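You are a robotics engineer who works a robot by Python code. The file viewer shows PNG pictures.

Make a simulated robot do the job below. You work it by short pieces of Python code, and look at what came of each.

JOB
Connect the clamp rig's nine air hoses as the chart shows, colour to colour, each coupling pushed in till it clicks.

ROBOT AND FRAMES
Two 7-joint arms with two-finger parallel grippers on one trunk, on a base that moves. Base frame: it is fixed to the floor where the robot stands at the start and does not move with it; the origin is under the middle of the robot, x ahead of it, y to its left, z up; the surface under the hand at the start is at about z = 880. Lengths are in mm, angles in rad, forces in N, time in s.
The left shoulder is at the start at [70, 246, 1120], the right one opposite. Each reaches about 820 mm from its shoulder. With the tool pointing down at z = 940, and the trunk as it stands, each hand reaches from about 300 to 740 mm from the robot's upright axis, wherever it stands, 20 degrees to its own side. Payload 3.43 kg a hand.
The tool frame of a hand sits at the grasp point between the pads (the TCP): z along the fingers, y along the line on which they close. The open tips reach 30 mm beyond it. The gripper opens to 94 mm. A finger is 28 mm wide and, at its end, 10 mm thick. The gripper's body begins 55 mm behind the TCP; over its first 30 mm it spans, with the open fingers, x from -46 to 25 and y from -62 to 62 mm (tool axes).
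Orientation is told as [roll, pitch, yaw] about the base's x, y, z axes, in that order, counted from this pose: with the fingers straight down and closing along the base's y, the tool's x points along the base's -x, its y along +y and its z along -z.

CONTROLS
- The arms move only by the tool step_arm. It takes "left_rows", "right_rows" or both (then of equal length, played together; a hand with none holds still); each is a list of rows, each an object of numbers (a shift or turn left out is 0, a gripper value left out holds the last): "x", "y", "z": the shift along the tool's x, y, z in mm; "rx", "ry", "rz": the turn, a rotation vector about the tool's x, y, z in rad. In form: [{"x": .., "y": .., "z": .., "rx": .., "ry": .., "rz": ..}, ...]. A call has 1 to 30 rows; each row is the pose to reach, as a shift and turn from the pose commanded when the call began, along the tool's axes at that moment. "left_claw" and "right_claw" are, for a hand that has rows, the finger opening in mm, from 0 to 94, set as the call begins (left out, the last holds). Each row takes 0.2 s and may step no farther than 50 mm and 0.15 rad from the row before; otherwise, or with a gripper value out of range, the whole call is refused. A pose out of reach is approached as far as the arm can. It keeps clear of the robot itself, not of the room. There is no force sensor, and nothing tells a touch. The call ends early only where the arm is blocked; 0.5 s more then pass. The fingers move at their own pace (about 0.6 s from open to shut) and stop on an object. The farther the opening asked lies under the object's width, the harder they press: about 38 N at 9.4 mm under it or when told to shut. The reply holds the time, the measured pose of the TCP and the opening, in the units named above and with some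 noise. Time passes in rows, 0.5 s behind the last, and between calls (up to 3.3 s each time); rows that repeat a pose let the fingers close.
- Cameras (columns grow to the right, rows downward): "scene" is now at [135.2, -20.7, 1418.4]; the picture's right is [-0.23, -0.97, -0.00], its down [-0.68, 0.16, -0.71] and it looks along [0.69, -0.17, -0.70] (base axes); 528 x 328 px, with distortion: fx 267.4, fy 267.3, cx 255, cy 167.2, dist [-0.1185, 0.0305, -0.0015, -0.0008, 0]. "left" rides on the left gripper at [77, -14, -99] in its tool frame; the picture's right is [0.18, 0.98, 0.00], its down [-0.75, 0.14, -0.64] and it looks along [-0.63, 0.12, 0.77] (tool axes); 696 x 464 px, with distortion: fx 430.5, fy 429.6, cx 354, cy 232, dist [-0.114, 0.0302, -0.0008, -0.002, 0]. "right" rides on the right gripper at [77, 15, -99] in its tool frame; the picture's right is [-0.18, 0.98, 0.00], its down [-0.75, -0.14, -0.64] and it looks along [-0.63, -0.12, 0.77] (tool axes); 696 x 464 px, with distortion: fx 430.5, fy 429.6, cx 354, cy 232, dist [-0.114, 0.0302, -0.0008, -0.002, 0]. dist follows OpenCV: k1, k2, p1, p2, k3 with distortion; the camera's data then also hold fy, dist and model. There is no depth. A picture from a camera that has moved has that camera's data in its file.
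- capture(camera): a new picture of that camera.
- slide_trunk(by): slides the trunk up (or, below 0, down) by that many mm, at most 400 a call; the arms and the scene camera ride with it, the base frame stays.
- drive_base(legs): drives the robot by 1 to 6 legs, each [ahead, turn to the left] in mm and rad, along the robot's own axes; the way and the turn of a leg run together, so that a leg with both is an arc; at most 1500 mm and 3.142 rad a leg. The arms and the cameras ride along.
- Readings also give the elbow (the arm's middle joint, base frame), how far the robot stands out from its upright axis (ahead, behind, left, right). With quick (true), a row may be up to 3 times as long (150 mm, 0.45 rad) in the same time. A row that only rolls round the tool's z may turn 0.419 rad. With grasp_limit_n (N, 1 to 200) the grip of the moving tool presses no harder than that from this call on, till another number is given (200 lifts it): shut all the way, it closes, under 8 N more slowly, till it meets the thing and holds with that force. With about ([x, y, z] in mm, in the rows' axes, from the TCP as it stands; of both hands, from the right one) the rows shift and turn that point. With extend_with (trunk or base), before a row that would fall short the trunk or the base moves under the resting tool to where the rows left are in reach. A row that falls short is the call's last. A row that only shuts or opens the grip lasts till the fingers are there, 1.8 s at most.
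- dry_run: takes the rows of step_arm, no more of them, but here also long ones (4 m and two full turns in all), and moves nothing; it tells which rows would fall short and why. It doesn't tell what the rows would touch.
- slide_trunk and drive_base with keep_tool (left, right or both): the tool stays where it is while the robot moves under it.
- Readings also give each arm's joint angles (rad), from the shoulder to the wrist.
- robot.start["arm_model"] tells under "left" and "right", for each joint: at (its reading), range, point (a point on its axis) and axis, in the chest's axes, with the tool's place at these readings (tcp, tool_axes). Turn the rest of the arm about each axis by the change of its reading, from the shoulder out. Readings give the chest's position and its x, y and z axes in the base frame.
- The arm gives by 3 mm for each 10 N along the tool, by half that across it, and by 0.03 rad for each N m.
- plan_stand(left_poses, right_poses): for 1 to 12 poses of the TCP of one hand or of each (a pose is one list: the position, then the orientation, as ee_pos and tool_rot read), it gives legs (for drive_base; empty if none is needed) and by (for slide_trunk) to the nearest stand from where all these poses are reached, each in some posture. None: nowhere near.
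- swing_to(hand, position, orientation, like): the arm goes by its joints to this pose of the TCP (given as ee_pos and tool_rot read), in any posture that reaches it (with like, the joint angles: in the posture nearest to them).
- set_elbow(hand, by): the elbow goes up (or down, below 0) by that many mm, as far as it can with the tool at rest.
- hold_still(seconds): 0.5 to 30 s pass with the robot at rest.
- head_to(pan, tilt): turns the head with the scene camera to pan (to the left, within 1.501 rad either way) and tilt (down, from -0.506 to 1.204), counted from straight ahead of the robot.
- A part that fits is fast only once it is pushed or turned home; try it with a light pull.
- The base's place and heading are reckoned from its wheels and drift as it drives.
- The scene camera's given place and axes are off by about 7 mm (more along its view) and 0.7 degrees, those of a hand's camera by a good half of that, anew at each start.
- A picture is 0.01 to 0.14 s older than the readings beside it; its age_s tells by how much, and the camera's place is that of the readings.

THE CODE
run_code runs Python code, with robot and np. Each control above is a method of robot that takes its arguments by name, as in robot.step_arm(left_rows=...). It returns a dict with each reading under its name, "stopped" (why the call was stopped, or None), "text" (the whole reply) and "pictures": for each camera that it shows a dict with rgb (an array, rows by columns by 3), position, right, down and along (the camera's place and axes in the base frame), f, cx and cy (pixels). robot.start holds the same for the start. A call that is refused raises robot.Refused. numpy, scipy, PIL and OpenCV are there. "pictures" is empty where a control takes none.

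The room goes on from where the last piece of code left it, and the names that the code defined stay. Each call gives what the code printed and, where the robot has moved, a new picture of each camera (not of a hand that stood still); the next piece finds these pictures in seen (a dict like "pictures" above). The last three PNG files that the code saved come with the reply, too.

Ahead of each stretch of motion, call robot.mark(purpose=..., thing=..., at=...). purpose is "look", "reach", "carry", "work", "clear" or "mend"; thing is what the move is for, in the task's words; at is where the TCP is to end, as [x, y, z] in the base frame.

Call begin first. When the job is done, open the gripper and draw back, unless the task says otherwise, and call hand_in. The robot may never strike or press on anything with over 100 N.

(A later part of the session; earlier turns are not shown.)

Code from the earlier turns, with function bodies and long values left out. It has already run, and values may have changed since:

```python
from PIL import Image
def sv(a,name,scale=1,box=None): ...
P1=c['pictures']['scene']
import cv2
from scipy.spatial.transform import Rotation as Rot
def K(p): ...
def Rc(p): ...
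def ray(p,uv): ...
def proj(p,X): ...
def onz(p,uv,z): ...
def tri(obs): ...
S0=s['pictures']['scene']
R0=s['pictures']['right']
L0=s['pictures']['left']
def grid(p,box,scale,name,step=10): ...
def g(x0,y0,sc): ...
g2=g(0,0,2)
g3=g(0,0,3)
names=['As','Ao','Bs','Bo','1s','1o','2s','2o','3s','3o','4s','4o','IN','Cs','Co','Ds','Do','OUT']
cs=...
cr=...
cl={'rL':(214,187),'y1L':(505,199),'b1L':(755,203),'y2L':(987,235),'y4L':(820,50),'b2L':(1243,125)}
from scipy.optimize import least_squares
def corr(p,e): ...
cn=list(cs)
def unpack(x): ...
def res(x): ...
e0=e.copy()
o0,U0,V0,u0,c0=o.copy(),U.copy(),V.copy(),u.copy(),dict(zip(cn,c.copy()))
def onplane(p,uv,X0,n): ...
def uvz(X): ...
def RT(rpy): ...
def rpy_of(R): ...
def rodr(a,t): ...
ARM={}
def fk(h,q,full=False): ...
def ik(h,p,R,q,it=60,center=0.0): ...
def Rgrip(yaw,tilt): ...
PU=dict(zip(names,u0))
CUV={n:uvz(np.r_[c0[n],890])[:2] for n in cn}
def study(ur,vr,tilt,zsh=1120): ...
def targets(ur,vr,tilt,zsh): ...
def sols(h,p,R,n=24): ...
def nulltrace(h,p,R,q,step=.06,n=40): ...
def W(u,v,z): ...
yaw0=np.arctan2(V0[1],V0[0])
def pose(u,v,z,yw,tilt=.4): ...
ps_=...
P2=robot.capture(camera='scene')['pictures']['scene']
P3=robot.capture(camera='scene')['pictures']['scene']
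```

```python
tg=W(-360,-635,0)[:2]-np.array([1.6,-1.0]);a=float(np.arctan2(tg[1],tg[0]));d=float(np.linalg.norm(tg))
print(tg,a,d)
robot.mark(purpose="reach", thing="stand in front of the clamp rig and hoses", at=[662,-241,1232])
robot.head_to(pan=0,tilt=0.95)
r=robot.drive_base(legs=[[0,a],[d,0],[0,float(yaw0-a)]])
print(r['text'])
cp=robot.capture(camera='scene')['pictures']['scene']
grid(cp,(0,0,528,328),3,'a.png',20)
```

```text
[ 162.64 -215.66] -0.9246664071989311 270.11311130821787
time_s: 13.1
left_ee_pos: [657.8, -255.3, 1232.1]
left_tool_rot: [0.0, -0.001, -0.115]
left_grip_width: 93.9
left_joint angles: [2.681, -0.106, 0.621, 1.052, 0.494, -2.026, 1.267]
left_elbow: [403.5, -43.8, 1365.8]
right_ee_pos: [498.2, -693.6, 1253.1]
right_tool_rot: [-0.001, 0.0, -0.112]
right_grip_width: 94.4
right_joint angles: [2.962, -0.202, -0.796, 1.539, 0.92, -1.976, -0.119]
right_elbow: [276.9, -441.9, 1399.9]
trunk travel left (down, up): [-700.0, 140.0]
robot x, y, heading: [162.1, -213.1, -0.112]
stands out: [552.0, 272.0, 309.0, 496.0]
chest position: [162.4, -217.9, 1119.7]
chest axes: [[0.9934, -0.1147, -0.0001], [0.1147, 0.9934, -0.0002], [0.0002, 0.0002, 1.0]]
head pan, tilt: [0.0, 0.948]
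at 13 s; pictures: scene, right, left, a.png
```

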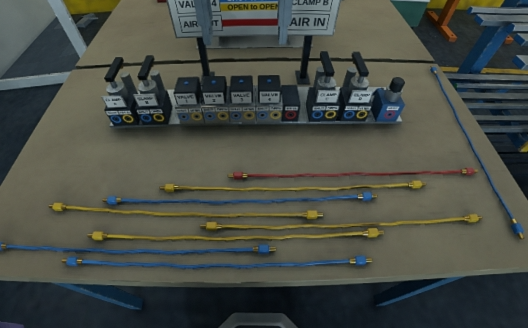

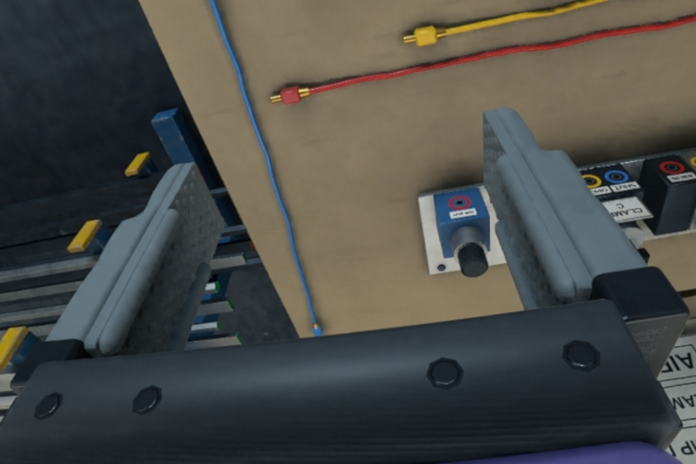

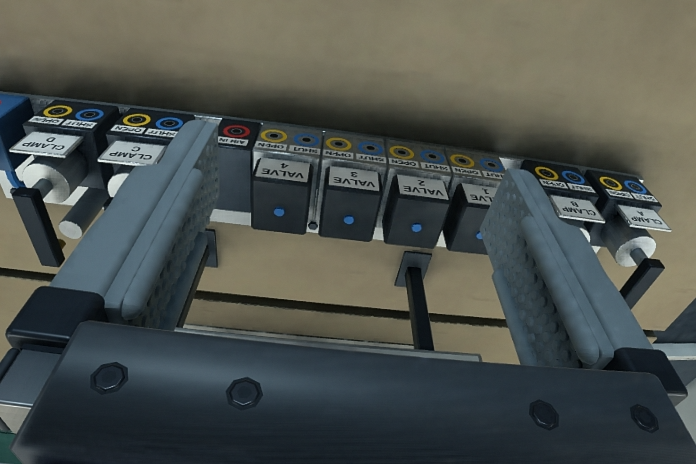

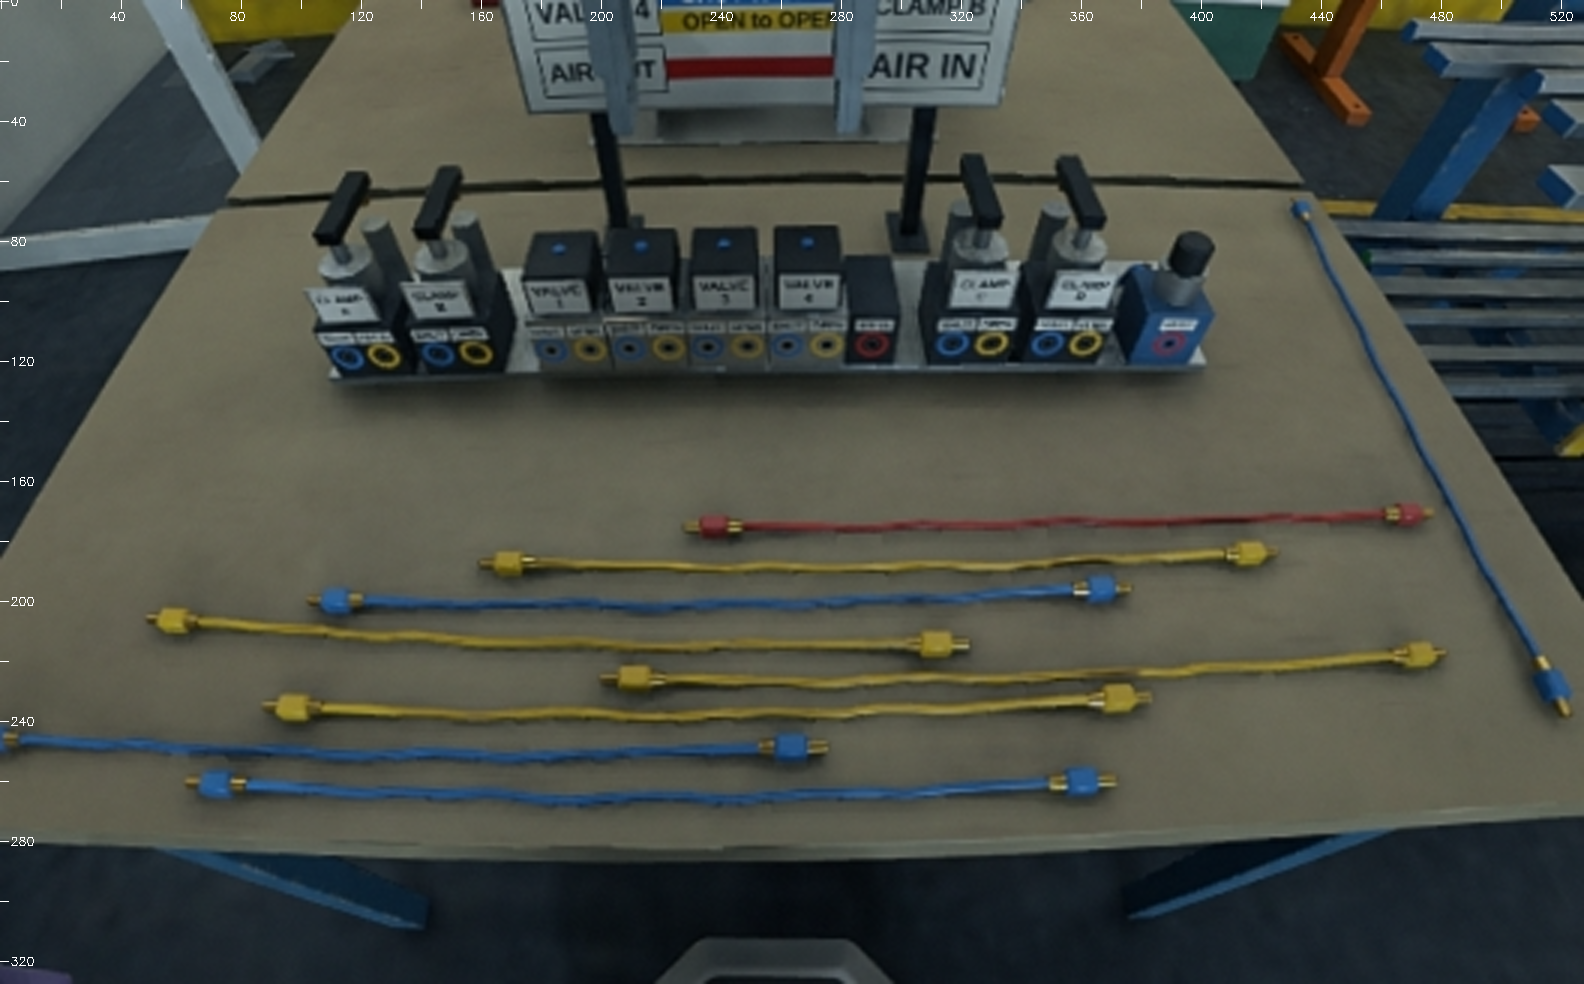

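```python
from scipy import ndimage as ndi
LAST=r
def ringness(img,col):
    a=img.astype(float);R,G,B=a[...,0],a[...,1],a[...,2];S=R+G+B+40
    return {'s':(B-R),'o':((R+G)/2-B),'r':(R-(G+B)/2)}[col]/S*3
def pcol(n): return 'r' if n in('IN','OUT') else n[1]
def samp(img,uv):
    uv=np.asarray(uv);sh=uv.shape[:-1];f=uv.reshape(-1,2)
    if img.ndim==2: return ndi.map_coordinates(img,[f[:,1],f[:,0]],order=1,cval=np.nan).reshape(sh)
    return np.stack([ndi.map_coordinates(img[...,k].astype(float),[f[:,1],f[:,0]],order=1,cval=0).reshape(sh) for k in range(3)],-1)
Z=np.array([0,0,1.])
def rectify(p,X,A,B,ha,hb,res=.25):
    a=np.arange(-ha,ha+1e-6,res);b=np.arange(-hb,hb+1e-6,res)
    P=X+a[None,:,None]*A+b[:,None,None]*B
    return samp(p['rgb'],proj(p,P.reshape(-1,3)).reshape(len(b),len(a),2))
RO,RI=14.4,8.9
def find_ring(p,X,U,col,search=10,free=False):
    uv=proj(p,X);H,Wd=p['rgb'].shape[:2]
    if (X-p['position'])@p['along']<30 or not(-30<uv[0]<Wd+30 and -30<uv[1]<H+30): return None
    if ray(p,uv)@(X-p['position'])/np.linalg.norm(X-p['position'])<.999: return None
    res=.5;h=search+18
    pat=rectify(p,X,U,Z,h,h,res);m=ringness(pat,col)
    gg=np.arange(-17.5,17.6,res);rr=np.hypot(*np.meshgrid(gg,gg))
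    t=((rr<RO)&(rr>RI))*1.;t=t/t.sum()-(((rr>RO)&(rr<17.5))|(rr<RI))/(((rr>RO)&(rr<17.5))|(rr<RI)).sum()
    cc=cv2.matchTemplate(m.astype('f4'),t.astype('f4'),cv2.TM_CCORR);j,i=np.unravel_index(cc.argmax(),cc.shape)
    c=np.array([i-(cc.shape[1]-1)/2,j-(cc.shape[0]-1)/2])*res;sc=cc.max()
    if sc<.06: return None
    th=np.linspace(0,2*np.pi,90,endpoint=False);rs=np.arange(4,19.01,.1);D=np.c_[np.cos(th),np.sin(th)]
    for it in range(2):
        Q=c+D[:,None,:]*rs[None,:,None];uvq=proj(p,(X+Q[...,:1]*U+Q[...,1:]*Z).reshape(-1,3)).reshape(90,-1,2)
        ok=((uvq>1)&(uvq<[Wd-2,H-2])).all((1,2))
        rgb=samp(p['rgb'],uvq)
        mid=rgb[:,(rs>10.8)&(rs<12.5)].mean(1);rn=ringness(mid,col);good=ok&(rn>.6*np.percentile(rn,85))
        if good.sum()<20:return None
        pts=[]
        for k in np.where(good)[0]:
            for r0,bg,sg in((RO,(rs>16.2)&(rs<17.2),1),(RI,(rs>6.3)&(rs<7.2),0)):
                b=rgb[k,bg].mean(0);dd=mid[k]-b
                if np.linalg.norm(dd)<20 or ringness(b,col)>rn[k]*.75: continue
                w=(rgb[k]-b)@dd/(dd@dd);sel=np.where(abs(rs-r0)<2.2)[0];w=w[sel]
                x=np.where((w[:-1]-.5)*(w[1:]-.5)<0)[0]
                if len(x)!=1: continue
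                x=x[0];re=rs[sel[x]]+.1*(w[x]-.5)/(w[x]-w[x+1]);pts.append(np.r_[c+D[k]*re,sg])
        pts=np.array(pts)
        if len(pts)<30:return None
        fun=lambda x:np.r_[np.hypot(*(pts[:,:2]-x[:2]).T)-np.where(pts[:,2]>0,x[2],x[3]),(x[2:]-[RO,RI])*(.01 if free else 1)]
        f=least_squares(fun,np.r_[c,RO,RI],loss='soft_l1',f_scale=.2);c=f.x[:2]
    return dict(c=c,uv=proj(p,X+c[0]*U+c[1]*Z),n=len(pts),cov=good.mean(),rms=np.median(abs(f.fun)),r=f.x[2:],sc=sc)
PICS=[]
def addpic(p,cam,stand): PICS.append(dict(p=p,cam=cam,stand=stand,rings={},pts={}));return PICS[-1]
E={'scene':e0[0],'right':e0[1],'left':e0[2]}
RIG={0:np.r_[o0[:2],yaw0],1:np.r_[o0[:2],yaw0]};ZP=o0[2]
def frame(st):
    x,y,a=RIG[st];return np.array([x,y,0]),np.array([-np.sin(a),np.cos(a),0]),np.array([np.cos(a),np.sin(a),0])
def Wp(u,v,z,st):
    o,U,V=frame(st);return o+U*u+V*v+Z*z
def detect(pic,search=10,free=False,verbose=True,only=None):
    p=corr(pic['p'],E[pic['cam']]);o,U,V=frame(pic['stand']);pic['rings']={}
    for n in (only or names):
        d=find_ring(p,Wp(PU[n],0,ZP,pic['stand']),U,pcol(n),search,free)
        if d:
            pic['rings'][n]=d
            if verbose:print(pic['cam'],n,d['c'],d['n'],round(d['cov'],2),round(d['rms'],2),d['r'])
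for p,cam,st in[(S0,'scene',0),(R0,'right',0),(L0,'left',0),(P1,'scene',0),(P3,'scene',0),(cp,'scene',1),(seen['right'],'right',1),(seen['left'],'left',1)]:
    print('--');detect(addpic(p,cam,st),14,True)
```

```text
--
scene As [-4.25  0.98] 51 0.94 0.47 [13.95  9.78]
scene Ao [ 2.18 -4.68] 68 1.0 0.18 [13.4   9.59]
scene Bs [-5.92  0.58] 50 0.87 0.25 [13.59 10.76]
scene Bo [ 2.57 -3.33] 82 1.0 0.2 [13.54  9.79]
scene 1s [-0.14  0.02] 73 1.0 0.17 [14.53  8.9 ]
scene 1o [-1.16  0.07] 82 1.0 0.26 [14.27  8.9 ]
scene 2s [0.24 0.16] 61 1.0 0.23 [14.55  8.9 ]
scene 2o [-0.62  0.11] 84 1.0 0.22 [14.37  8.9 ]
scene 3s [0.6  0.06] 63 1.0 0.28 [14.65  9.41]
scene 3o [-0.6 -0.3] 86 1.0 0.2 [14.48  8.9 ]
scene 4s [-0.07 -0.56] 63 1.0 0.26 [14.5  8.9]
scene 4o [-0.15 -0.27] 87 1.0 0.18 [14.48  7.93]
scene IN [-1.18 -0.66] 85 1.0 0.19 [14.44  8.94]
scene Co [-5.31 -2.97] 64 0.82 0.25 [13.62  8.9 ]
scene Do [-4.89 -2.98] 62 0.81 0.37 [13.64  9.9 ]
--
right Bs [0.87 1.4 ] 68 0.52 0.15 [14.42  9.15]
right Bo [ 1.77 -0.08] 115 1.0 0.17 [14.07  9.14]
right 3o [3.5  0.56] 48 0.27 0.18 [17.08 11.5 ]
right 4s [0.34 0.76] 180 1.0 0.17 [14.52  8.59]
right 4o [0.42 0.55] 180 1.0 0.12 [14.13  8.84]
right IN [-0.79  0.46] 180 1.0 0.09 [14.23  8.84]
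right Cs [-0.08  0.38] 133 1.0 0.1 [14.15  9.03]
right Co [0.02 0.23] 156 1.0 0.07 [14.13  8.94]
right Ds [-0.21  0.33] 118 1.0 0.1 [14.12  8.93]
right Do [-0.    0.01] 143 1.0 0.11 [14.11  8.94]
right OUT [0.13 0.28] 162 0.9 0.08 [14.36  8.57]
--
left As [0.23 0.04] 178 1.0 0.09 [13.79  9.17]
left Ao [ 0.66 -0.  ] 174 1.0 0.1 [13.67  9.21]
left Bs [0.13 0.12] 180 1.0 0.08 [13.79  9.17]
left Bo [0.45 0.11] 175 1.0 0.1 [13.66  9.21]
left 1s [0.23 0.34] 180 1.0 0.13 [14.09  8.92]
left 3o [0.02 0.28] 124 0.69 0.16 [14.03  9.16]
left 4s [0.19 0.55] 180 1.0 0.11 [14.31  8.97]
left 4o [0.11 0.33] 180 1.0 0.16 [13.9   9.26]
left IN [-1.09  0.46] 94 0.52 0.12 [13.89  9.13]
--
scene As [-4.34  0.52] 47 1.0 0.42 [14.28 10.66]
scene Ao [ 1.54 -7.03] 61 1.0 0.18 [13.36  9.58]
scene Bs [-6.56 -0.59] 39 0.9 0.17 [13.7  10.98]
scene Bo [ 1.69 -7.1 ] 63 0.86 0.24 [13.47 10.04]
scene 1s [-0.84 -1.8 ] 70 1.0 0.23 [14.62  9.06]
scene 1o [-1.81 -2.41] 67 1.0 0.2 [14.64  8.38]
scene 2s [-1.11 -1.38] 64 1.0 0.27 [14.   8.9]
scene 2o [-1.99 -2.37] 78 1.0 0.43 [14.42  8.47]
scene 3s [-0.55 -1.58] 66 1.0 0.28 [14.2  8.9]
scene 3o [-1.8  -2.37] 79 1.0 0.37 [14.35  8.9 ]
scene 4s [-1.03 -1.89] 67 1.0 0.21 [14.49  8.9 ]
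scene 4o [-1.46 -1.7 ] 81 1.0 0.22 [14.67  8.9 ]
scene IN [-2.87 -2.72] 87 1.0 0.18 [14.26  8.9 ]
scene Co [-7.04 -5.71] 58 0.82 0.2 [13.62  8.9 ]
scene Do [-8.18 -7.54] 32 0.44 0.27 [14.86  8.9 ]
--
scene 1s [ 1.42 -3.61] 68 0.61 0.14 [14.3   8.89]
scene 1o [ 1.27 -3.08] 180 1.0 0.21 [14.43  8.74]
scene 2s [ 1.91 -3.24] 143 1.0 0.24 [14.47  8.86]
scene 2o [ 1.14 -3.  ] 180 1.0 0.25 [14.39  8.54]
scene 3s [ 2.16 -2.84] 143 1.0 0.34 [14.59  9.19]
scene 3o [ 1.38 -2.76] 180 1.0 0.21 [14.68  8.45]
scene 4s [ 1.99 -2.55] 151 1.0 0.3 [14.49  9.29]
scene 4o [ 1.84 -2.57] 150 1.0 0.22 [14.61  8.29]
scene IN [ 0.47 -2.66] 97 1.0 0.18 [14.5   9.11]
scene Co [-3.04 -4.4 ] 93 1.0 0.17 [13.53  9.8 ]
scene Do [-3.86 -7.15] 44 0.57 0.36 [14.11  8.9 ]
--
scene As [-2.45  5.69] 48 0.9 0.59 [13.9  10.97]
scene Ao [ 6.17 -1.84] 88 1.0 0.33 [13.39  9.62]
scene Bs [-0.46  3.53] 55 1.0 0.32 [13.81 10.39]
scene Bo [ 6.08 -1.79] 78 1.0 0.21 [13.43  9.82]
scene 1s [3.75 2.29] 61 1.0 0.19 [14.57  8.9 ]
scene 1o [3.24 2.25] 74 1.0 0.22 [14.11  8.9 ]
scene 2s [4.06 2.05] 41 1.0 0.16 [14.87  8.9 ]
scene 2o [3.65 1.75] 90 1.0 0.2 [14.27  9.13]
scene 3s [5.59 2.59] 45 1.0 0.07 [14.66  8.54]
scene 3o [4.7  2.32] 92 1.0 0.19 [14.36  8.24]
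scene 4s [5.17 2.29] 51 1.0 0.1 [14.51  8.9 ]
scene 4o [5.21 1.94] 132 1.0 0.17 [14.45  8.84]
scene IN [4.49 2.01] 115 1.0 0.19 [14.44  8.99]
scene Cs [2.13 1.54] 57 1.0 0.37 [13.93  9.46]
scene Co [6.66 1.48] 72 1.0 0.18 [14.33  8.72]
scene Ds [ 0.57 -1.97] 30 0.92 0.36 [13.51  9.55]
scene Do [ 5.09 -1.21] 101 1.0 0.33 [13.42  9.96]
--
right IN [3.78 1.65] 180 1.0 0.18 [14.33  8.79]
right Cs [4.47 1.68] 133 1.0 0.13 [14.03  9.03]
right Co [4.53 1.27] 83 0.6 0.11 [14.22  9.19]
right OUT [5.04 1.81] 168 0.93 0.08 [14.23  8.67]
--
left As [ 1.98 -0.39] 120 1.0 0.25 [13.86  9.43]
left Ao [ 4.05 -2.41] 96 1.0 0.24 [13.72  9.64]
left Bs [ 2.54 -0.38] 119 1.0 0.24 [13.86  9.42]
left Bo [ 3.57 -1.34] 119 1.0 0.17 [13.74  9.43]
left 1s [ 3.24 -0.72] 170 1.0 0.2 [14.59  8.7 ]
left 1o [ 3.3  -0.81] 180 1.0 0.16 [13.75  9.18]
left 2s [ 3.5  -0.42] 173 1.0 0.22 [14.52  8.82]
left 2o [ 3.55 -0.81] 180 1.0 0.17 [13.71  9.26]
left 3s [ 4.07 -0.5 ] 180 1.0 0.22 [14.34  8.77]
left 3o [ 3.96 -0.65] 180 1.0 0.18 [13.84  9.19]
left 4s [ 4.02 -0.39] 180 1.0 0.2 [14.46  8.82]
left 4o [ 4.05 -0.72] 180 1.0 0.17 [13.83  9.3 ]
left IN [ 2.82 -0.66] 180 1.0 0.11 [13.84  9.14]
left Cs [3.91 0.34] 121 1.0 0.43 [14.25  9.73]
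left Co [ 3.46 -0.65] 146 1.0 0.13 [13.78  9.28]
left Ds [ 3.18 -0.22] 125 1.0 0.16 [13.81  9.42]
left Do [ 3.15 -0.4 ] 133 0.97 0.13 [13.78  9.34]
at 13 s; pictures: none, as the robot has not moved
```

```python
def ringness(img,col):
    a=img.astype(float);R,G,B=a[...,0],a[...,1],a[...,2]
    return {'s':(B-R),'o':((R+G)/2-B),'r':(R-(G+B)/2)}[col]/200
RO,RI=14.1,9.0
for pic in PICS: detect(pic,10,False,False);print(pic['cam'],{n:tuple(d['c'].round(1).tolist()) for n,d in pic['rings'].items()})
# table points (stand-0 picks, plus the new pictures)
PICS[0]['pts']={n:g3(*cs[n]) for n in cs};PICS[1]['pts']={n:g2(*cr[n]) for n in cr};PICS[2]['pts']={n:g2(*cl[n]) for n in cl}
PICS[5]['pts']={n:g3(*v) for n,v in {'rL':(714,526),'rR':(1410,513),'y1L':(508,563),'y1R':(1250,553),'b1L':(335,600),'b1R':(1101,588),'y2L':(173,620),'y2R':(936,644),'y3L':(634,677),'y3R':(1420,655),'y4L':(292,708),'y4R':(1119,698),'b2R':(792,746),'b3L':(215,783),'b3R':(1081,781),'b4N':(1551,684),'b4F':(1301,209)}.items()}
PICS[6]['pts']={'rR':np.array([290.,95]),'y1R':np.array([425.5,35.5])}
CP={n:np.r_[CUV[n]] for n in cn};ZC=890.
def BA(verbose=True,pics=None):
    global ZP,ZC,PU
    pics=pics or PICS
    cams=['scene','right','left'];sts=sorted(RIG);pn=sorted({n for q in pics for n in q['pts']})
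    sc6=np.array([1,1,1,.001,.001,.001])
    x0=np.r_[np.concatenate([E[c]/sc6 for c in cams]),np.concatenate([RIG[k]*[1,1,1000] for k in sts]),ZP,ZC,[PU[n] for n in names],np.concatenate([CP[n] for n in pn]),np.zeros(6*len(pics))]
    i1=18;i2=i1+3*len(sts);i3=i2+2;i4=i3+18;i5=i4+2*len(pn)
    def picres(x,j):
        q=pics[j];e=x[6*cams.index(q['cam']):][:6]*sc6;dn=x[i5+6*j:i5+6*j+6]
        p=corr(q['p'],e+dn*sc6);rx,ry,a=x[i1+3*sts.index(q['stand']):][:3];a/=1000
        o=np.array([rx,ry,0]);U=np.array([-np.sin(a),np.cos(a),0]);V=np.array([np.cos(a),np.sin(a),0])
        X=[];uv=[];w=[]
        for n,d in q['rings'].items():
            if d['cov']<.45 or d['rms']>.4:continue
            X.append(o+U*x[i3+names.index(n)]+Z*x[i2]);uv.append(d['uv']);w.append((.3 if d['cov']>.8 else .8))
        for n,d in q['pts'].items():
            c=x[i4+2*pn.index(n):][:2];X.append(o+U*c[0]+V*c[1]+Z*x[i2+1]);uv.append(d);w.append(.8)
        out=((proj(p,np.array(X))-np.array(uv))/np.array(w)[:,None]).ravel() if X else np.zeros(0)
        return np.r_[out,dn/([.7,.7,.7,2,2,2] if q['cam']=='scene' else [.4,.4,.4,1.3,1.3,1.3])]
    def pri(x): return np.r_[x[:18]/np.r_[5,5,7,8,8,8,3,3,4,5,5,5,3,3,4,5,5,5],x[i3]*10,(x[i2+1]-890)/5]
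    def fun(x): return np.concatenate([picres(x,j) for j in range(len(pics))]+[pri(x)])
    def jac(x):
        Js=[]
        for j,q in enumerate(pics):
            r0=picres(x,j);J=np.zeros((len(r0),len(x)))
            idx=list(range(6*cams.index(q['cam']),6*cams.index(q['cam'])+6))+list(range(i1+3*sts.index(q['stand']),i1+3*sts.index(q['stand'])+3))+[i2,i2+1]+[i3+names.index(n) for n in q['rings']]+[i4+2*pn.index(n)+k for n in q['pts'] for k in(0,1)]+list(range(i5+6*j,i5+6*j+6))
            for i in idx: y=x.copy();y[i]+=.01;J[:,i]=(picres(y,j)-r0)/.01
            Js.append(J)
        r0=pri(x);J=np.zeros((len(r0),len(x)))
        for i in list(range(18))+[i3,i2+1]: y=x.copy();y[i]+=.01;J[:,i]=(pri(y)-r0)/.01
        return np.vstack(Js+[J])
    f=least_squares(fun,x0,jac,loss='soft_l1',f_scale=1.5,max_nfev=25);x=f.x
    for i,c in enumerate(cams):E[c]=x[6*i:6*i+6]*sc6
    for i,k in enumerate(sts):RIG[k]=x[i1+3*i:i1+3*i+3]/[1,1,1000]
    ZP,ZC=x[i2:i2+2];PU=dict(zip(names,x[i3:i4]))
    for i,n in enumerate(pn):CP[n]=x[i4+2*i:i4+2*i+2]
    sd=np.sqrt(np.diag(np.linalg.pinv(f.jac.T@f.jac)))
    if verbose:
        print('cost',round(f.cost,1),len(f.fun));print(x[:18].reshape(3,6));print('sd',sd[:18].reshape(3,6))
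        for i,k in enumerate(sts):print('rig',k,RIG[k]*[1,1,1000],sd[i1+3*i:i1+3*i+3])
        print('ZP,ZC',x[i2:i2+2],sd[i2:i2+2]);print('du',np.diff(x[i3:i4]))
        for j,q in enumerate(pics):
            if verbose>1 or j>=len(pics)-4: print(j,q['cam'],'dn',x[i5+6*j:i5+6*j+6],'rms',np.sqrt(np.mean(picres(x,j)**2)).round(2))
BA(2)
print({n:v.round() for n,v in CP.items()})
o,U,V=frame(1);ch=np.array(LAST['chest position']);print('robot uv',(ch-o)@U,(ch-o)@V)
```

```text
scene {'Ao': (-0.1, -0.7), 'Bs': (-0.8, -0.1), 'Bo': (-0.2, -0.4), '2s': (0.2, 0.2), '2o': (-0.7, 0.3), '3s': (0.6, 0.1), '4s': (-0.1, -0.4), '4o': (-0.2, -0.2), 'Cs': (-0.2, -0.1), 'Co': (-0.4, 0.0), 'Ds': (-0.5, 0.1), 'Do': (-0.0, -0.4)}
right {'Bs': (1.0, 0.8), 'Bo': (1.1, 0.7), '3o': (0.6, 0.6), '4s': (0.3, 0.8), '4o': (0.4, 0.5), 'IN': (-0.8, 0.5), 'Cs': (-0.1, 0.3), 'Co': (0.0, 0.3), 'Ds': (-0.2, 0.4), 'Do': (0.0, 0.2), 'OUT': (0.1, 0.3)}
left {'As': (0.2, 0.0), 'Ao': (0.7, 0.0), 'Bs': (0.1, 0.1), 'Bo': (0.4, 0.1), '1s': (0.2, 0.3), '3o': (0.0, 0.3), '4s': (0.2, 0.5), '4o': (0.1, 0.3), 'IN': (-1.1, 0.5)}
scene {'Ao': (-0.6, -2.5), 'Bo': (-1.0, -2.8), 'Cs': (-2.0, -1.3), 'Co': (-1.7, -1.3), 'Do': (-2.1, -1.9)}
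scene {'1s': (1.4, -3.6), '1o': (1.3, -3.1), '2s': (1.9, -3.2), '2o': (1.2, -3.0), '3s': (2.3, -2.9), '3o': (1.4, -2.8), '4s': (2.2, -2.5), '4o': (1.9, -2.8), 'IN': (0.5, -2.6), 'Cs': (0.9, -2.7), 'Co': (1.2, -2.5), 'Ds': (1.5, -2.2), 'Do': (1.2, -2.3)}
scene {'As': (2.0, 2.6), 'Ao': (3.0, 2.3), 'Bs': (2.9, 2.2), 'Bo': (3.3, 2.3), '1s': (3.8, 2.3), '1o': (3.3, 2.2), '2s': (4.1, 2.1), '2o': (4.0, 2.3), '3o': (4.6, 2.2), '4s': (5.2, 2.3), '4o': (5.3, 2.2), 'IN': (4.5, 2.3), 'Cs': (5.7, 2.5), 'Co': (5.9, 2.4), 'Ds': (6.0, 2.1), 'Do': (6.4, 2.4), 'OUT': (7.4, 3.2)}
right {'IN': (3.8, 1.7), 'Cs': (4.5, 1.6), 'Co': (4.6, 1.6), 'OUT': (5.0, 1.8)}
left {'As': (2.4, -1.0), 'Ao': (2.9, -1.0), 'Bs': (2.8, -0.9), 'Bo': (3.2, -0.7), '1s': (3.2, -0.7), '1o': (3.3, -0.8), '2s': (3.5, -0.4), '2o': (3.6, -0.8), '3s': (4.1, -0.5), '3o': (4.0, -0.6), '4s': (4.0, -0.4), '4o': (4.1, -0.7), 'IN': (2.8, -0.7), 'Cs': (3.5, -0.6), 'Co': (3.5, -0.6), 'Ds': (3.1, -0.5), 'Do': (3.1, -0.5)}
cost 19.3 346
[[  3.02  -3.47   0.75  -9.14 -18.23  -3.99]
 [  1.94   1.2    3.22  -2.09  -3.11   1.19]
 [  1.55  -1.9    0.97   2.25  -5.25  10.8 ]]
sd [[1.92 2.37 2.24 2.71 3.04 2.6 ]
 [2.48 2.32 2.39 3.4  2.85 2.78]
 [1.85 2.47 2.31 3.81 2.59 2.86]]
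rig 0 [828.63  87.43 -89.35] [4.79 3.   3.72]
rig 1 [831.03  91.93 -89.21] [4.03 3.67 3.55]
ZP,ZC [919.3  889.32] [3.31 3.33]
du [-34.31 -50.31 -34.29 -67.37 -34.52 -33.83 -34.64 -34.01 -34.43 -34.12 -34.5  -39.23 -70.51 -34.31 -50.33 -34.2  -77.51]
0 scene dn [ 0.02 -0.14  0.24 -0.41 -0.28 -1.13] rms 0.38
1 right dn [ 0.11  0.05  0.06 -0.27  0.19  0.  ] rms 0.24
2 left dn [-0.04 -0.17 -0.13  1.12 -0.98  0.09] rms 0.3
3 scene dn [-0.09 -0.12  0.01  0.83 -0.62  0.4 ] rms 0.22
4 scene dn [ 0.06 -0.09 -0.02 -0.18  0.4   1.22] rms 0.25
5 scene dn [ 0.07  0.3  -0.22 -0.69 -0.15 -0.72] rms 0.28
6 right dn [-0.08 -0.03 -0.03  0.13 -0.4   0.08] rms 0.26
7 left dn [ 0.06  0.14  0.14 -0.91  0.61  0.33] rms 0.23
{'rL': array([-332., -167.]), 'rR': array([-904., -167.]), 'y1L': array([-176., -197.]), 'y1R': array([-749., -200.]), 'b1L': array([ -46., -229.]), 'b1R': array([-620., -228.]), 'y2L': array([  83., -246.]), 'y2R': array([-491., -269.]), 'y3L': array([-279., -292.]), 'y3R': array([-853., -292.]), 'y4L': array([ -38., -313.]), 'y4R': array([-612., -314.]), 'b2L': array([ 188., -343.]), 'b2R': array([-386., -341.]), 'b3L': array([   1., -369.]), 'b3R': array([-573., -370.]), 'b4N': array([-947., -321.]), 'b4F': array([-988.,  252.])}
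robot uv -368.17013674129004 -638.3709026420431
at 13 s; pictures: none, as the robot has not moved
```

```python
ST=1
def UVZ(X):
    o,U,V=frame(ST);X=np.array(X,float);return np.stack([(X-o)@U,(X-o)@V,X[...,2]],-1)
def UVZs(X,st):
    o,U,V=frame(st);X=np.array(X,float);return np.stack([(X-o)@U,(X-o)@V,X[...,2]],-1)
Lc1=corr(PICS[7]['p'],E['left']);Sc1=corr(cp,E['scene']);P1c=corr(P1,E['scene'])
print('post foot',UVZ(onz(Lc1,[415,266],882)),UVZ(onz(Sc1,g3(908,238),882)))
o,U,V=frame(0)
vch=UVZ(onz(Lc1,[415,266],882))[1]
for uv in[(630,183),(1031,178),(652,460),(1000,438)]: print('chart',UVZs(onplane(P1c,g3(*uv),o+V*(vch-10),V),0))
TILT=.4
def tochest(X,R,rd=None):
    rd=rd or LAST;A=np.array(rd['chest axes']).T
    return A.T@(X-np.array(rd['chest position'])),A.T@R
def fromchest(p,rd=None):
    rd=rd or LAST;return np.array(rd['chest axes']).T@p+np.array(rd['chest position'])
def Rg(yw,tilt=None): return Rgrip(RIG[ST][2]+yw,TILT if tilt is None else tilt)
def report(h,u,v,z,yw,q0):
    p,R=tochest(Wp(u,v,z,ST),Rg(yw));q,ep,er,mg=ik(h,p,R,q0,center=1,it=90);print(h,(round(u),round(v),z),q,'err',round(ep,1),'mg',round(mg,2));return q
qp=[1.8,.5,1.1,1.5,1.1,1.5,-1.8];qm=[2.3,.3,.4,1.6,-.7,-.9,1.6]
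for q0 in(qp,qm):
    print('branch')
    for n in('As','Ao','IN'):report('left',PU[n],-22,945,0,q0)
    for n in('y1L','b1L','rL'):report('left',*CP[n],914,np.pi/2,q0)
    for n in('2s','2o','OUT'):report('right',PU[n],-22,945,0,q0)
    for n in('y1R','b1R','rR'):report('right',*CP[n],914,-np.pi/2,q0)
```

```text
post foot [-221.72  199.75  882.  ] [-525.89  200.87  882.  ]
chart [-160.43  189.75 1345.09]
chart [-589.43  189.75 1343.83]
chart [-161.29  189.75 1034.55]
chart [-593.44  189.75 1033.22]
branch
left (0, -22, 945) [ 2.08  1.06  0.91  1.58  1.29  1.18 -2.95] err 0.0 mg 0.05
left (-34, -22, 945) [ 2.09  1.    0.88  1.62  1.29  1.16 -2.85] err 0.0 mg 0.16
left (-466, -22, 945) [ 1.76 -0.11  1.27  0.99  1.12  1.46 -2.41] err 0.0 mg 0.3
left (-176, -197, 914) [ 2.02  0.68  1.    2.01  1.04  1.9  -0.94] err 0.0 mg 0.51
left (-46, -229, 914) [ 2.12  1.18  0.88  2.21  0.73  2.03 -1.25] err 0.0 mg 0.3
left (-332, -167, 914) [ 1.85  0.18  1.17  1.56  1.1   1.99 -0.92] err 0.0 mg 0.58
right (-255, -22, 945) [ 1.74 -0.28  1.25  0.78  1.18  1.45 -2.49] err 0.0 mg 0.12
right (-289, -22, 945) [ 1.76 -0.13  1.26  0.97  1.14  1.44 -2.44] err 0.0 mg 0.27
right (-732, -22, 945) [ 2.03  0.96  0.93  1.53  1.34  1.16 -2.95] err 0.0 mg 0.05
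right (-749, -200, 914) [ 2.09  1.17  0.9   2.04  0.74  1.95 -1.41] err 0.0 mg 0.48
right (-620, -228, 914) [ 2.07  0.84  0.95  2.14  0.95  1.91 -1.01] err 0.0 mg 0.38
right (-904, -167, 914) [ 2.01  1.34  0.98  1.68  0.69  1.84 -1.83] err 0.0 mg 0.83
branch
left (0, -22, 945) [ 2.11  1.05  0.87  1.58 -1.19 -1.16  0.83] err 0.0 mg 0.86
left (-34, -22, 945) [ 2.11  0.99  0.86  1.62 -1.21 -1.15  0.93] err 0.0 mg 0.86
left (-466, -22, 945) [ 1.77 -0.11  1.24  0.99 -1.16 -1.44  1.57] err 0.0 mg 0.29
left (-176, -197, 914) [ 2.54  0.07  0.38  2.01 -0.55 -1.1   2.84] err 0.0 mg 0.16
left (-46, -229, 914) [ 2.71  0.07 -0.01  2.21 -0.62 -0.76  2.45] err 0.0 mg 0.26
left (-332, -167, 914) [ 2.36 -0.26  0.56  1.56 -0.23 -1.34  2.94] err 0.0 mg 0.07
right (-255, -22, 945) [ 1.77 -0.29  1.19  0.78 -1.07 -1.42  1.47] err 0.0 mg 0.11
right (-289, -22, 945) [ 1.77 -0.13  1.25  0.97 -1.16 -1.43  1.52] err 0.0 mg 0.27
right (-732, -22, 945) [ 2.1   0.93  0.84  1.53 -1.14 -1.11  0.8 ] err 0.0 mg 0.87
right (-749, -200, 914) [ 2.62  0.16 -0.07  2.03 -0.64 -0.81  2.32] err 0.0 mg 0.35
right (-620, -228, 914) [ 2.67 -0.07  0.21  2.14 -0.45 -0.85  2.54] err 0.0 mg 0.3
right (-904, -167, 914) [ 2.46  0.26 -0.38  1.68 -0.36 -0.72  1.71] err 0.0 mg 0.51
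at 13 s; pictures: none, as the robot has not moved
```

```python
def ruler(img,ha,hb,res,step=5):
    im=np.ascontiguousarray(np.clip(img,0,255).astype('u1'));H,Wd=im.shape[:2]
    for a in range(-int(ha)//step*step,int(ha)+1,step):
        x=int(round((a+ha)/res));cv2.line(im,(x,0),(x,10 if a%10==0 else 5),(255,255,255),1)
        if a%10==0:cv2.putText(im,str(a),(x-8,22),0,.35,(255,255,255),1)
    for b in range(-int(hb)//step*step,int(hb)+1,step):
        y=int(round((b+hb)/res));cv2.line(im,(0,y),(10 if b%10==0 else 5,y),(255,255,255),1)
        if b%10==0:cv2.putText(im,str(b),(12,y+4),0,.35,(255,255,255),1)
    return im
T=[]
for j,n in[(2,'rL'),(2,'y1L'),(2,'y4L'),(1,'y4R'),(1,'b2R'),(1,'b3R')]:
    q=PICS[j];p=corr(q['p'],E[q['cam']]);o,U,V=frame(q['stand']);X=Wp(*CP[n],ZC,q['stand'])
    d=X-p['position'];d/=np.linalg.norm(d);B=np.cross(U,d);B/=np.linalg.norm(B)
    print(n,'view dir uvz',d@U,d@V,d[2])
    T.append(ruler(rectify(p,X,U,B*np.sign(-B[2]),40,20,.125),40,20,.125))
Image.fromarray(np.vstack([np.hstack(T[i:i+2]) for i in(0,2,4)])).save('a.png')
```

```text
rL view dir uvz -0.3937785920609839 0.42942133855190473 -0.8127334953296557
y1L view dir uvz -0.1165960565833054 0.4138637681922636 -0.9028411493540395
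y4L view dir uvz 0.17725964401857178 0.18875233201881825 -0.965894184556397
y4R view dir uvz -0.12790512041950533 0.31497070055996174 -0.9404433730742318
b2R view dir uvz 0.3235371230401098 0.25127610057410205 -0.9122412242905945
b3R view dir uvz -0.049509121321564785 0.20892494581383933 -0.9766776407406135
at 13 s; pictures: a.png
```

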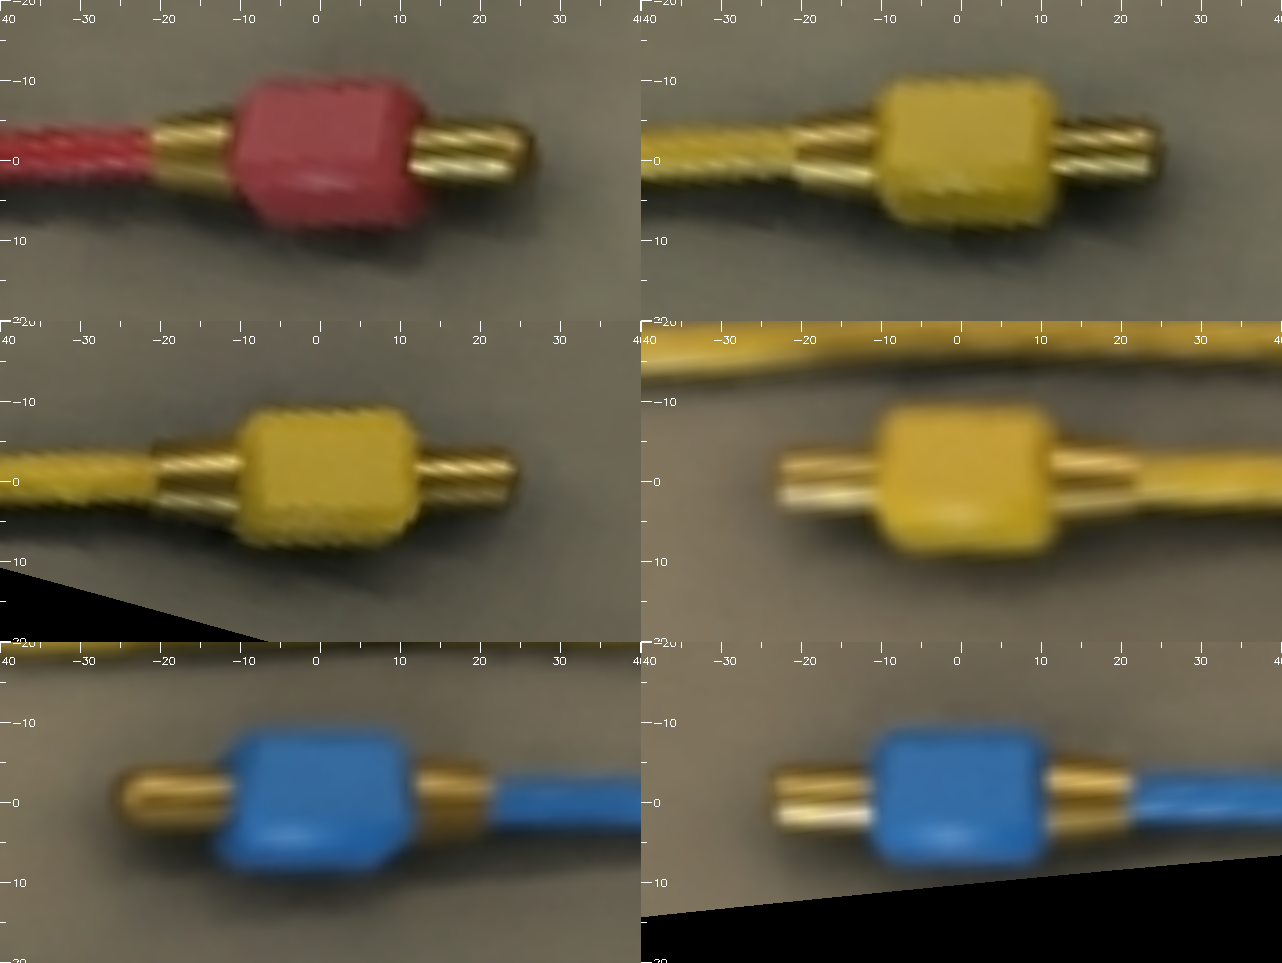

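```python
from scipy.spatial.transform import Slerp
from scipy.interpolate import PchipInterpolator
HANDS=('left','right')
def meas(h,rd=None):
    rd=rd or LAST;return np.array(rd[h+'_ee_pos'],float),RT(rd[h+'_tool_rot'])
CMD={h:meas(h) for h in HANDS}
def torows(h,poses,base=None):
    p0,R0=base or CMD[h];out=[]
    for p,R in poses:
        d=R0.T@(p-p0);w=Rot.from_matrix(R0.T@R).as_rotvec()
        out.append(dict(zip(('x','y','z','rx','ry','rz'),map(float,np.r_[d,w]))))
    return out
def curve(start,wps):
    # smooth path through way points; returns dense samples and a cost measured in full-speed rows
    P=[start]+list(wps);pos=np.array([p for p,R in P]);R0=P[0][1]
    rv=[np.zeros(3)]
    for p,R in P[1:]:
        w=Rot.from_matrix(R@R0.T).as_rotvec();n=np.linalg.norm(w)
        if n>1e-6:
            alt=w*(n-2*np.pi)/n
            if np.linalg.norm(alt-rv[-1])<np.linalg.norm(w-rv[-1]):w=alt
        rv.append(w)
    rv=np.array(rv)
    seg=np.maximum(np.maximum(np.linalg.norm(np.diff(pos,axis=0),axis=1)/50,np.linalg.norm(np.diff(rv,axis=0),axis=1)/.15),1e-3)
    t=np.r_[0,np.cumsum(seg)];tt=np.linspace(0,t[-1],400)
    Y=PchipInterpolator(t,np.c_[pos,rv])(tt)
    dl=np.maximum(np.linalg.norm(np.diff(Y[:,:3],axis=0),axis=1)/50,np.linalg.norm(np.diff(Y[:,3:],axis=0),axis=1)/.15)+1e-7
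    return Y,np.r_[0,np.cumsum(dl)],R0
def ease(n):
    w=np.array([min(1,(i+.6)/2.6,(n-i-.4)/3.2) for i in range(n)]);return np.cumsum(w)/w.sum()
def plan(paths,speed=.8,nmin=2):
    C={h:curve(CMD[h],w) for h,w in paths.items()};L=max(c[1][-1] for c in C.values());n=nmin
    while np.diff(np.r_[0,ease(n)]).max()*L>speed:n+=1
    out={}
    for h,(Y,l,R0) in C.items():
        y=np.array([np.interp(ease(n)*l[-1],l,Y[:,k]) for k in range(6)]).T
        out[h]=[(a[:3],Rot.from_rotvec(a[3:]).as_matrix()@R0) for a in y]
    return out
def brief(rd=None,hs=HANDS):
    rd=rd or LAST
    if rd.get('stopped'):print('STOPPED',rd['stopped'])
    for h in hs:
        p,R=meas(h,rd);print(h,'uvz',UVZ(p).round(1),'lag',(UVZ(p)-UVZ(CMD[h][0])).round(1),'rotlag',(Rot.from_matrix(R@CMD[h][1].T).as_rotvec()*1000).round(),'grip',rd[h+'_grip_width'],'q',np.array(rd[h+'_joint angles']))
def play(pl,claw=None,show=True,**kw):
    global LAST
    n=len(next(iter(pl.values())))
    for a in range(0,n,30):
        args=dict(kw)
        for h,ps in pl.items():
            args[h+'_rows']=torows(h,ps[a:a+30])
            if claw and h in claw and a==0:args[h+'_claw']=claw[h]
        rd=robot.step_arm(**args);LAST=rd
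        for h,ps in pl.items():CMD[h]=ps[a:a+30][-1]
        extra=[l for l in rd['text'].split('\n') if not any(l.startswith(k) for k in('time_s','left_','right_','trunk','robot x','stands','chest','head'))]
        if extra:print('NOTE',extra)
        if rd['stopped']:break
    if show:brief(rd,list(pl))
    return rd
def go(paths,claw=None,speed=.8,nmin=2,**kw): return play(plan(paths,speed,nmin),claw,**kw)
def dry(paths):
    args={h+'_rows':torows(h,w) for h,w in paths.items()}
    print(robot.dry_run(**args)['text'])
def grip_off(t,m=2.,clr=1.5): return 30*np.sin(t)+14*np.cos(t)+m-11,30*np.cos(t)+14*np.sin(t)+clr-8
def gpose(u,v,z,yw,t,up=0):
    f,d=grip_off(t);R=Rg(yw,t);a=RIG[ST][2]+yw
    return Wp(u,v,z+d+up,ST)-f*np.array([np.cos(a),np.sin(a),0]),R
TL={'left':.3,'right':.36};YW={'left':np.pi/2,'right':-np.pi/2}
def hov(h,n,up=55): return gpose(*CP[n],ZC,YW[h],TL[h],up)
def port(h,n,gap,up=0): return gpose(PU[n],-11-gap,ZP,0,TL[h],up)
dry({'left':[hov('left','y1L'),hov('left','y1L',0),hov('left','y1L',120),port('left','Ao',60,40),port('left','Ao',-5),port('left','Ao',30,80),hov('left','b1L'),hov('left','b1L',0),hov('left','b1L',120),port('left','As',60,40),port('left','As',-5),port('left','As',30,80),hov('left','rL'),hov('left','rL',0)],
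     'right':[hov('right','y1R'),hov('right','y1R',0),hov('right','y1R',120),port('right','2o',60,40),port('right','2o',-5),port('right','2o',30,80),hov('right','b1R'),hov('right','b1R',0),hov('right','b1R',120),port('right','2s',60,40),port('right','2s',-5),port('right','2s',30,80),hov('right','rR'),hov('right','rR',0)]})
```

```text
right hand would fall short: row 1, 2, 3, 4, 5, 6, 7, 8, 9, 10, 11, 12, 13 (row 1: the arm would meet the robot's body; short by 237.0 mm and 1.239 rad; another posture of the arm reaches the last pose; with extend_with the robot looks for a place from which the rows are in reach)
at 13 s; pictures: scene
```

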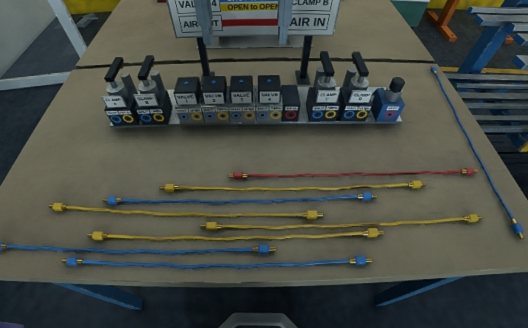

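```python
def simswing(h,pose,like):
    p,R=tochest(*pose);q,ep,er,mg=ik(h,p,R,like,center=1,it=90);q0=np.array(LAST[h+'_joint angles']);print(h,q,ep,mg)
    for t in np.linspace(0,1,11):
        pp,RR,P,A=fk(h,q0+(q-q0)*t,True);a=fromchest(pp);l=meas(h)[0]+(pose[0]-meas(h)[0])*t
        print(round(t,1),'tcp',UVZ(a).round(),'off',round(np.linalg.norm(a-l)),'toolz',RR[:,2],'elbow',P[3].round())
    return q
qR=simswing('right',hov('right','y1R',70),qp)
qR2=simswing('right',hov('right','y1R',70),qm)
```

```text
right [ 2.22  1.17  0.97  2.03  0.79  2.13 -1.56] 3.0298188859796818e-09 0.4787235482551826
0.0 tcp [-812. -263. 1254.] off 1 toolz [ 0.  0. -1.] elbow [ 142. -209.  280.]
0.1 tcp [-790. -172. 1177.] off 98 toolz [ 0.2   0.14 -0.97] elbow [ 166. -244.  275.]
0.2 tcp [-758. -101. 1114.] off 176 toolz [ 0.39  0.25 -0.89] elbow [ 188. -279.  264.]
0.3 tcp [-728.  -48. 1067.] off 230 toolz [ 0.55  0.28 -0.78] elbow [ 206. -314.  248.]
0.4 tcp [-706.  -15. 1034.] off 260 toolz [ 0.69  0.23 -0.69] elbow [ 221. -347.  228.]
0.5 tcp [-696.   -1. 1010.] off 266 toolz [ 0.77  0.11 -0.63] elbow [ 230. -378.  204.]
0.6 tcp [-698.   -6.  994.] off 249 toolz [ 0.77 -0.06 -0.63] elbow [ 234. -408.  179.]
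0.7 tcp [-709.  -31.  982.] off 212 toolz [ 0.69 -0.23 -0.68] elbow [ 232. -435.  151.]
0.8 tcp [-722.  -74.  975.] off 155 toolz [ 0.53 -0.35 -0.77] elbow [ 223. -461.  123.]
0.9 tcp [-732. -132.  976.] off 83 toolz [ 0.29 -0.4  -0.87] elbow [ 209. -483.   96.]
1.0 tcp [-734. -200.  986.] off 0 toolz [ 0.01 -0.35 -0.94] elbow [ 189. -503.   70.]
right [ 2.82  0.24 -0.    2.03 -0.5  -1.05  2.28] 7.435920382941754e-09 0.15042131351993504
0.0 tcp [-812. -263. 1254.] off 1 toolz [ 0.  0. -1.] elbow [ 142. -209.  280.]
0.1 tcp [-817. -258. 1218.] off 15 toolz [-0.08 -0.03 -1.  ] elbow [ 148. -220.  279.]
0.2 tcp [-819. -254. 1184.] off 28 toolz [-0.15 -0.06 -0.99] elbow [ 153. -231.  279.]
0.3 tcp [-819. -251. 1152.] off 38 toolz [-0.2  -0.11 -0.97] elbow [ 159. -242.  277.]
0.4 tcp [-817. -247. 1122.] off 45 toolz [-0.23 -0.16 -0.96] elbow [ 164. -253.  276.]
0.5 tcp [-812. -243. 1094.] off 48 toolz [-0.25 -0.22 -0.94] elbow [ 169. -263.  273.]
0.6 tcp [-805. -237. 1068.] off 48 toolz [-0.24 -0.27 -0.93] elbow [ 173. -274.  271.]
0.7 tcp [-793. -229. 1044.] off 44 toolz [-0.21 -0.32 -0.93] elbow [ 177. -285.  268.]
0.8 tcp [-778. -220. 1022.] off 34 toolz [-0.15 -0.35 -0.92] elbow [ 181. -295.  265.]
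0.9 tcp [-759. -210. 1002.] off 20 toolz [-0.08 -0.36 -0.93] elbow [ 185. -305.  261.]
1.0 tcp [-734. -200.  986.] off 0 toolz [ 0.01 -0.35 -0.94] elbow [ 188. -315.  257.]
at 13 s; pictures: none, as the robot has not moved
```

```python
def jpath(h,q1,n=6):
    q0=np.array(LAST[h+'_joint angles']);A=np.array(LAST['chest axes']).T
    return [(fromchest(fk(h,q0+(q1-q0)*t)[0]),A@fk(h,q0+(q1-q0)*t)[1]) for t in np.linspace(0,1,n+1)[1:-1]]
rest=[hov('right','y1R'),hov('right','y1R',0),hov('right','y1R',120),port('right','2o',60,40),port('right','2o',-5),port('right','2o',30,80),hov('right','b1R'),hov('right','b1R',0),hov('right','b1R',120),port('right','2s',60,40),port('right','2s',-5),port('right','2s',30,80),hov('right','rR'),hov('right','rR',0)]
dry({'right':jpath('right',qR2)+rest})
dry({'right':[(Wp(-790,-200,1080,ST),Rg(-.3,.2))]+rest})
dry({'right':[(Wp(-790,-180,1020,ST),Rg(0,.3))]+rest})
dry({'right':[(Wp(-850,-150,1100,ST),Rg(-.6,.1))]+rest})
```

```text
right hand would fall short: row 4, 9, 10, 11, 12, 15, 16, 17, 18, 19 (row 4: the arm would meet the robot's body; short by 44.0 mm and 0.227 rad; another posture of the arm reaches the last pose; with extend_with the robot looks for a place from which the rows are in reach)
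right hand would fall short: row 2, 5, 6, 7, 8, 11, 12, 13, 14, 15 (row 2: the arm would meet the robot's body; short by 86.0 mm and 0.908 rad; another posture of the arm reaches the last pose; with extend_with the robot looks for a place from which the rows are in reach)
right hand would fall short: row 2, 5, 6, 7, 8, 11, 12, 13, 14, 15 (row 2: the arm would meet the robot's body; short by 47.0 mm and 0.942 rad; another posture of the arm reaches the last pose; with extend_with the robot looks for a place from which the rows are in reach)
right hand would fall short: row 2, 5, 6, 7, 8, 11, 12, 13, 14, 15 (row 2: the arm would meet the robot's body; short by 127.0 mm and 0.716 rad; another posture of the arm reaches the last pose; with extend_with the robot looks for a place from which the rows are in reach)
at 13 s; pictures: scene
```

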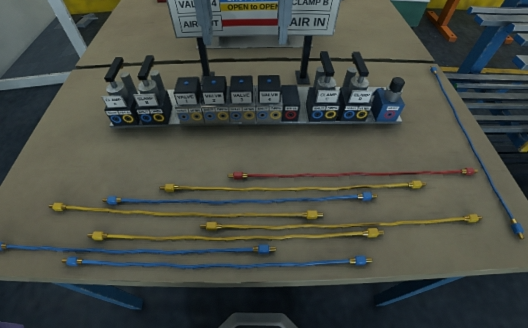

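```python
def swing(h,pose,like):
    global LAST
    LAST=robot.swing_to(hand=h,position=list(map(float,pose[0])),orientation=list(map(float,rpy_of(pose[1]))),like=list(map(float,like)))
    CMD[h]=pose;brief(LAST,[h]);print('elbow',LAST[h+'_elbow'])
def mark(purpose,thing,pose): robot.mark(purpose=purpose,thing=thing,at=[round(float(x),1) for x in pose[0]])
tp=hov('right','y1R',140)
p,R=tochest(*tp);qq=ik('right',p,R,[2.7,.45,.2,2.0,-.7,-1.3,2.45]);print(qq)
mark('reach','yellow hose, right coupling',hov('right','y1R',0))
swing('right',tp,qq[0])
dry({'right':rest})
```

```text
(array([ 2.94,  0.49,  0.15,  1.98, -0.52, -1.46,  2.46]), np.float64(0.00041337190430235636), 1.0695603092525069e-06, np.float64(0.02896266107136647))
right uvz [-733.7 -199.6 1055.3] lag [ 0.4  0.7 -0.5] rotlag [-1. -1.  0.] grip 94.4 q [ 2.95  0.39  0.09  1.97 -0.46 -1.37  2.37]
elbow [271.3, -585.5, 1379.0]
right hand would fall short: row 4, 5, 6, 7, 10, 11, 12, 13, 14 (row 4: the arm would meet the other arm; short by 214.0 mm and 0.733 rad; another posture of the arm reaches the last pose; with extend_with the robot looks for a place from which the rows are in reach)
at 16 s; pictures: scene, right
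```

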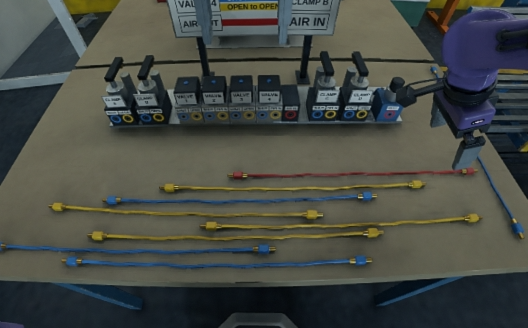

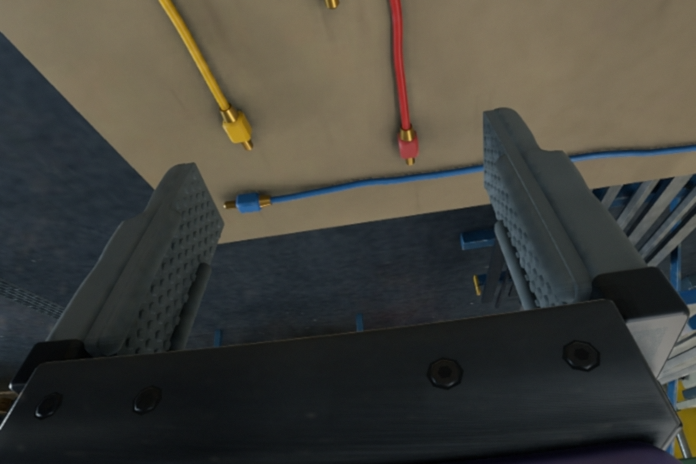

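```python
def back(pose,d): return pose[0]-pose[1][:,2]*d,pose[1]
def pre(h,n,d=52): return back(hov(h,n,0),d)
restL=[pre('left','y1L'),hov('left','y1L',0),hov('left','y1L',120),port('left','Ao',60,40),port('left','Ao',-5),port('left','Ao',30,80),hov('left','b1L'),hov('left','b1L',0),hov('left','b1L',120),port('left','As',60,40),port('left','As',-5),port('left','As',30,80),hov('left','rL'),hov('left','rL',0)]
dry({'left':restL,'right':rest})
mark('reach','yellow hose, both couplings',hov('left','y1L',0))
pl=plan({'left':[back(hov('left','y1L',0),150),pre('left','y1L')],'right':[pre('right','y1R')]})
print(len(pl['left']),robot.dry_run(**{h+'_rows':torows(h,pl[h]) for h in pl})['text'])
```

```text
every row is in reach
20 every row is in reach
at 16 s; pictures: scene
```

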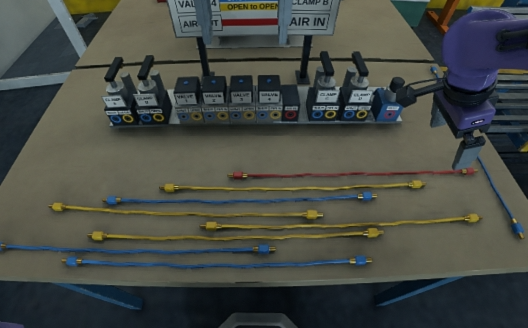

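```python
rd=play(pl,claw={'left':30,'right':30})
print(rd['pictures'].keys())
```

```text
NOTE ["left joints allow a turn about the tool's z of: [6.283, -0.524]", "right joints allow a turn about the tool's z of: [1.222, -6.109]"]
left uvz [-206.  -197.3  965.9] lag [-1.8  0.2  0.6] rotlag [-3.  2. -1.] grip 29.8 q [ 2.76 -0.15  0.3   1.99 -0.06 -1.02  2.43]
right uvz [-716.3 -200.5  965.6] lag [-0.5 -0.3  1.1] rotlag [-1.  1. -0.] grip 30.1 q [ 2.75  0.35  0.1   2.05 -0.65 -1.11  2.48]
dict_keys([])
at 21 s; pictures: scene, right, left
```

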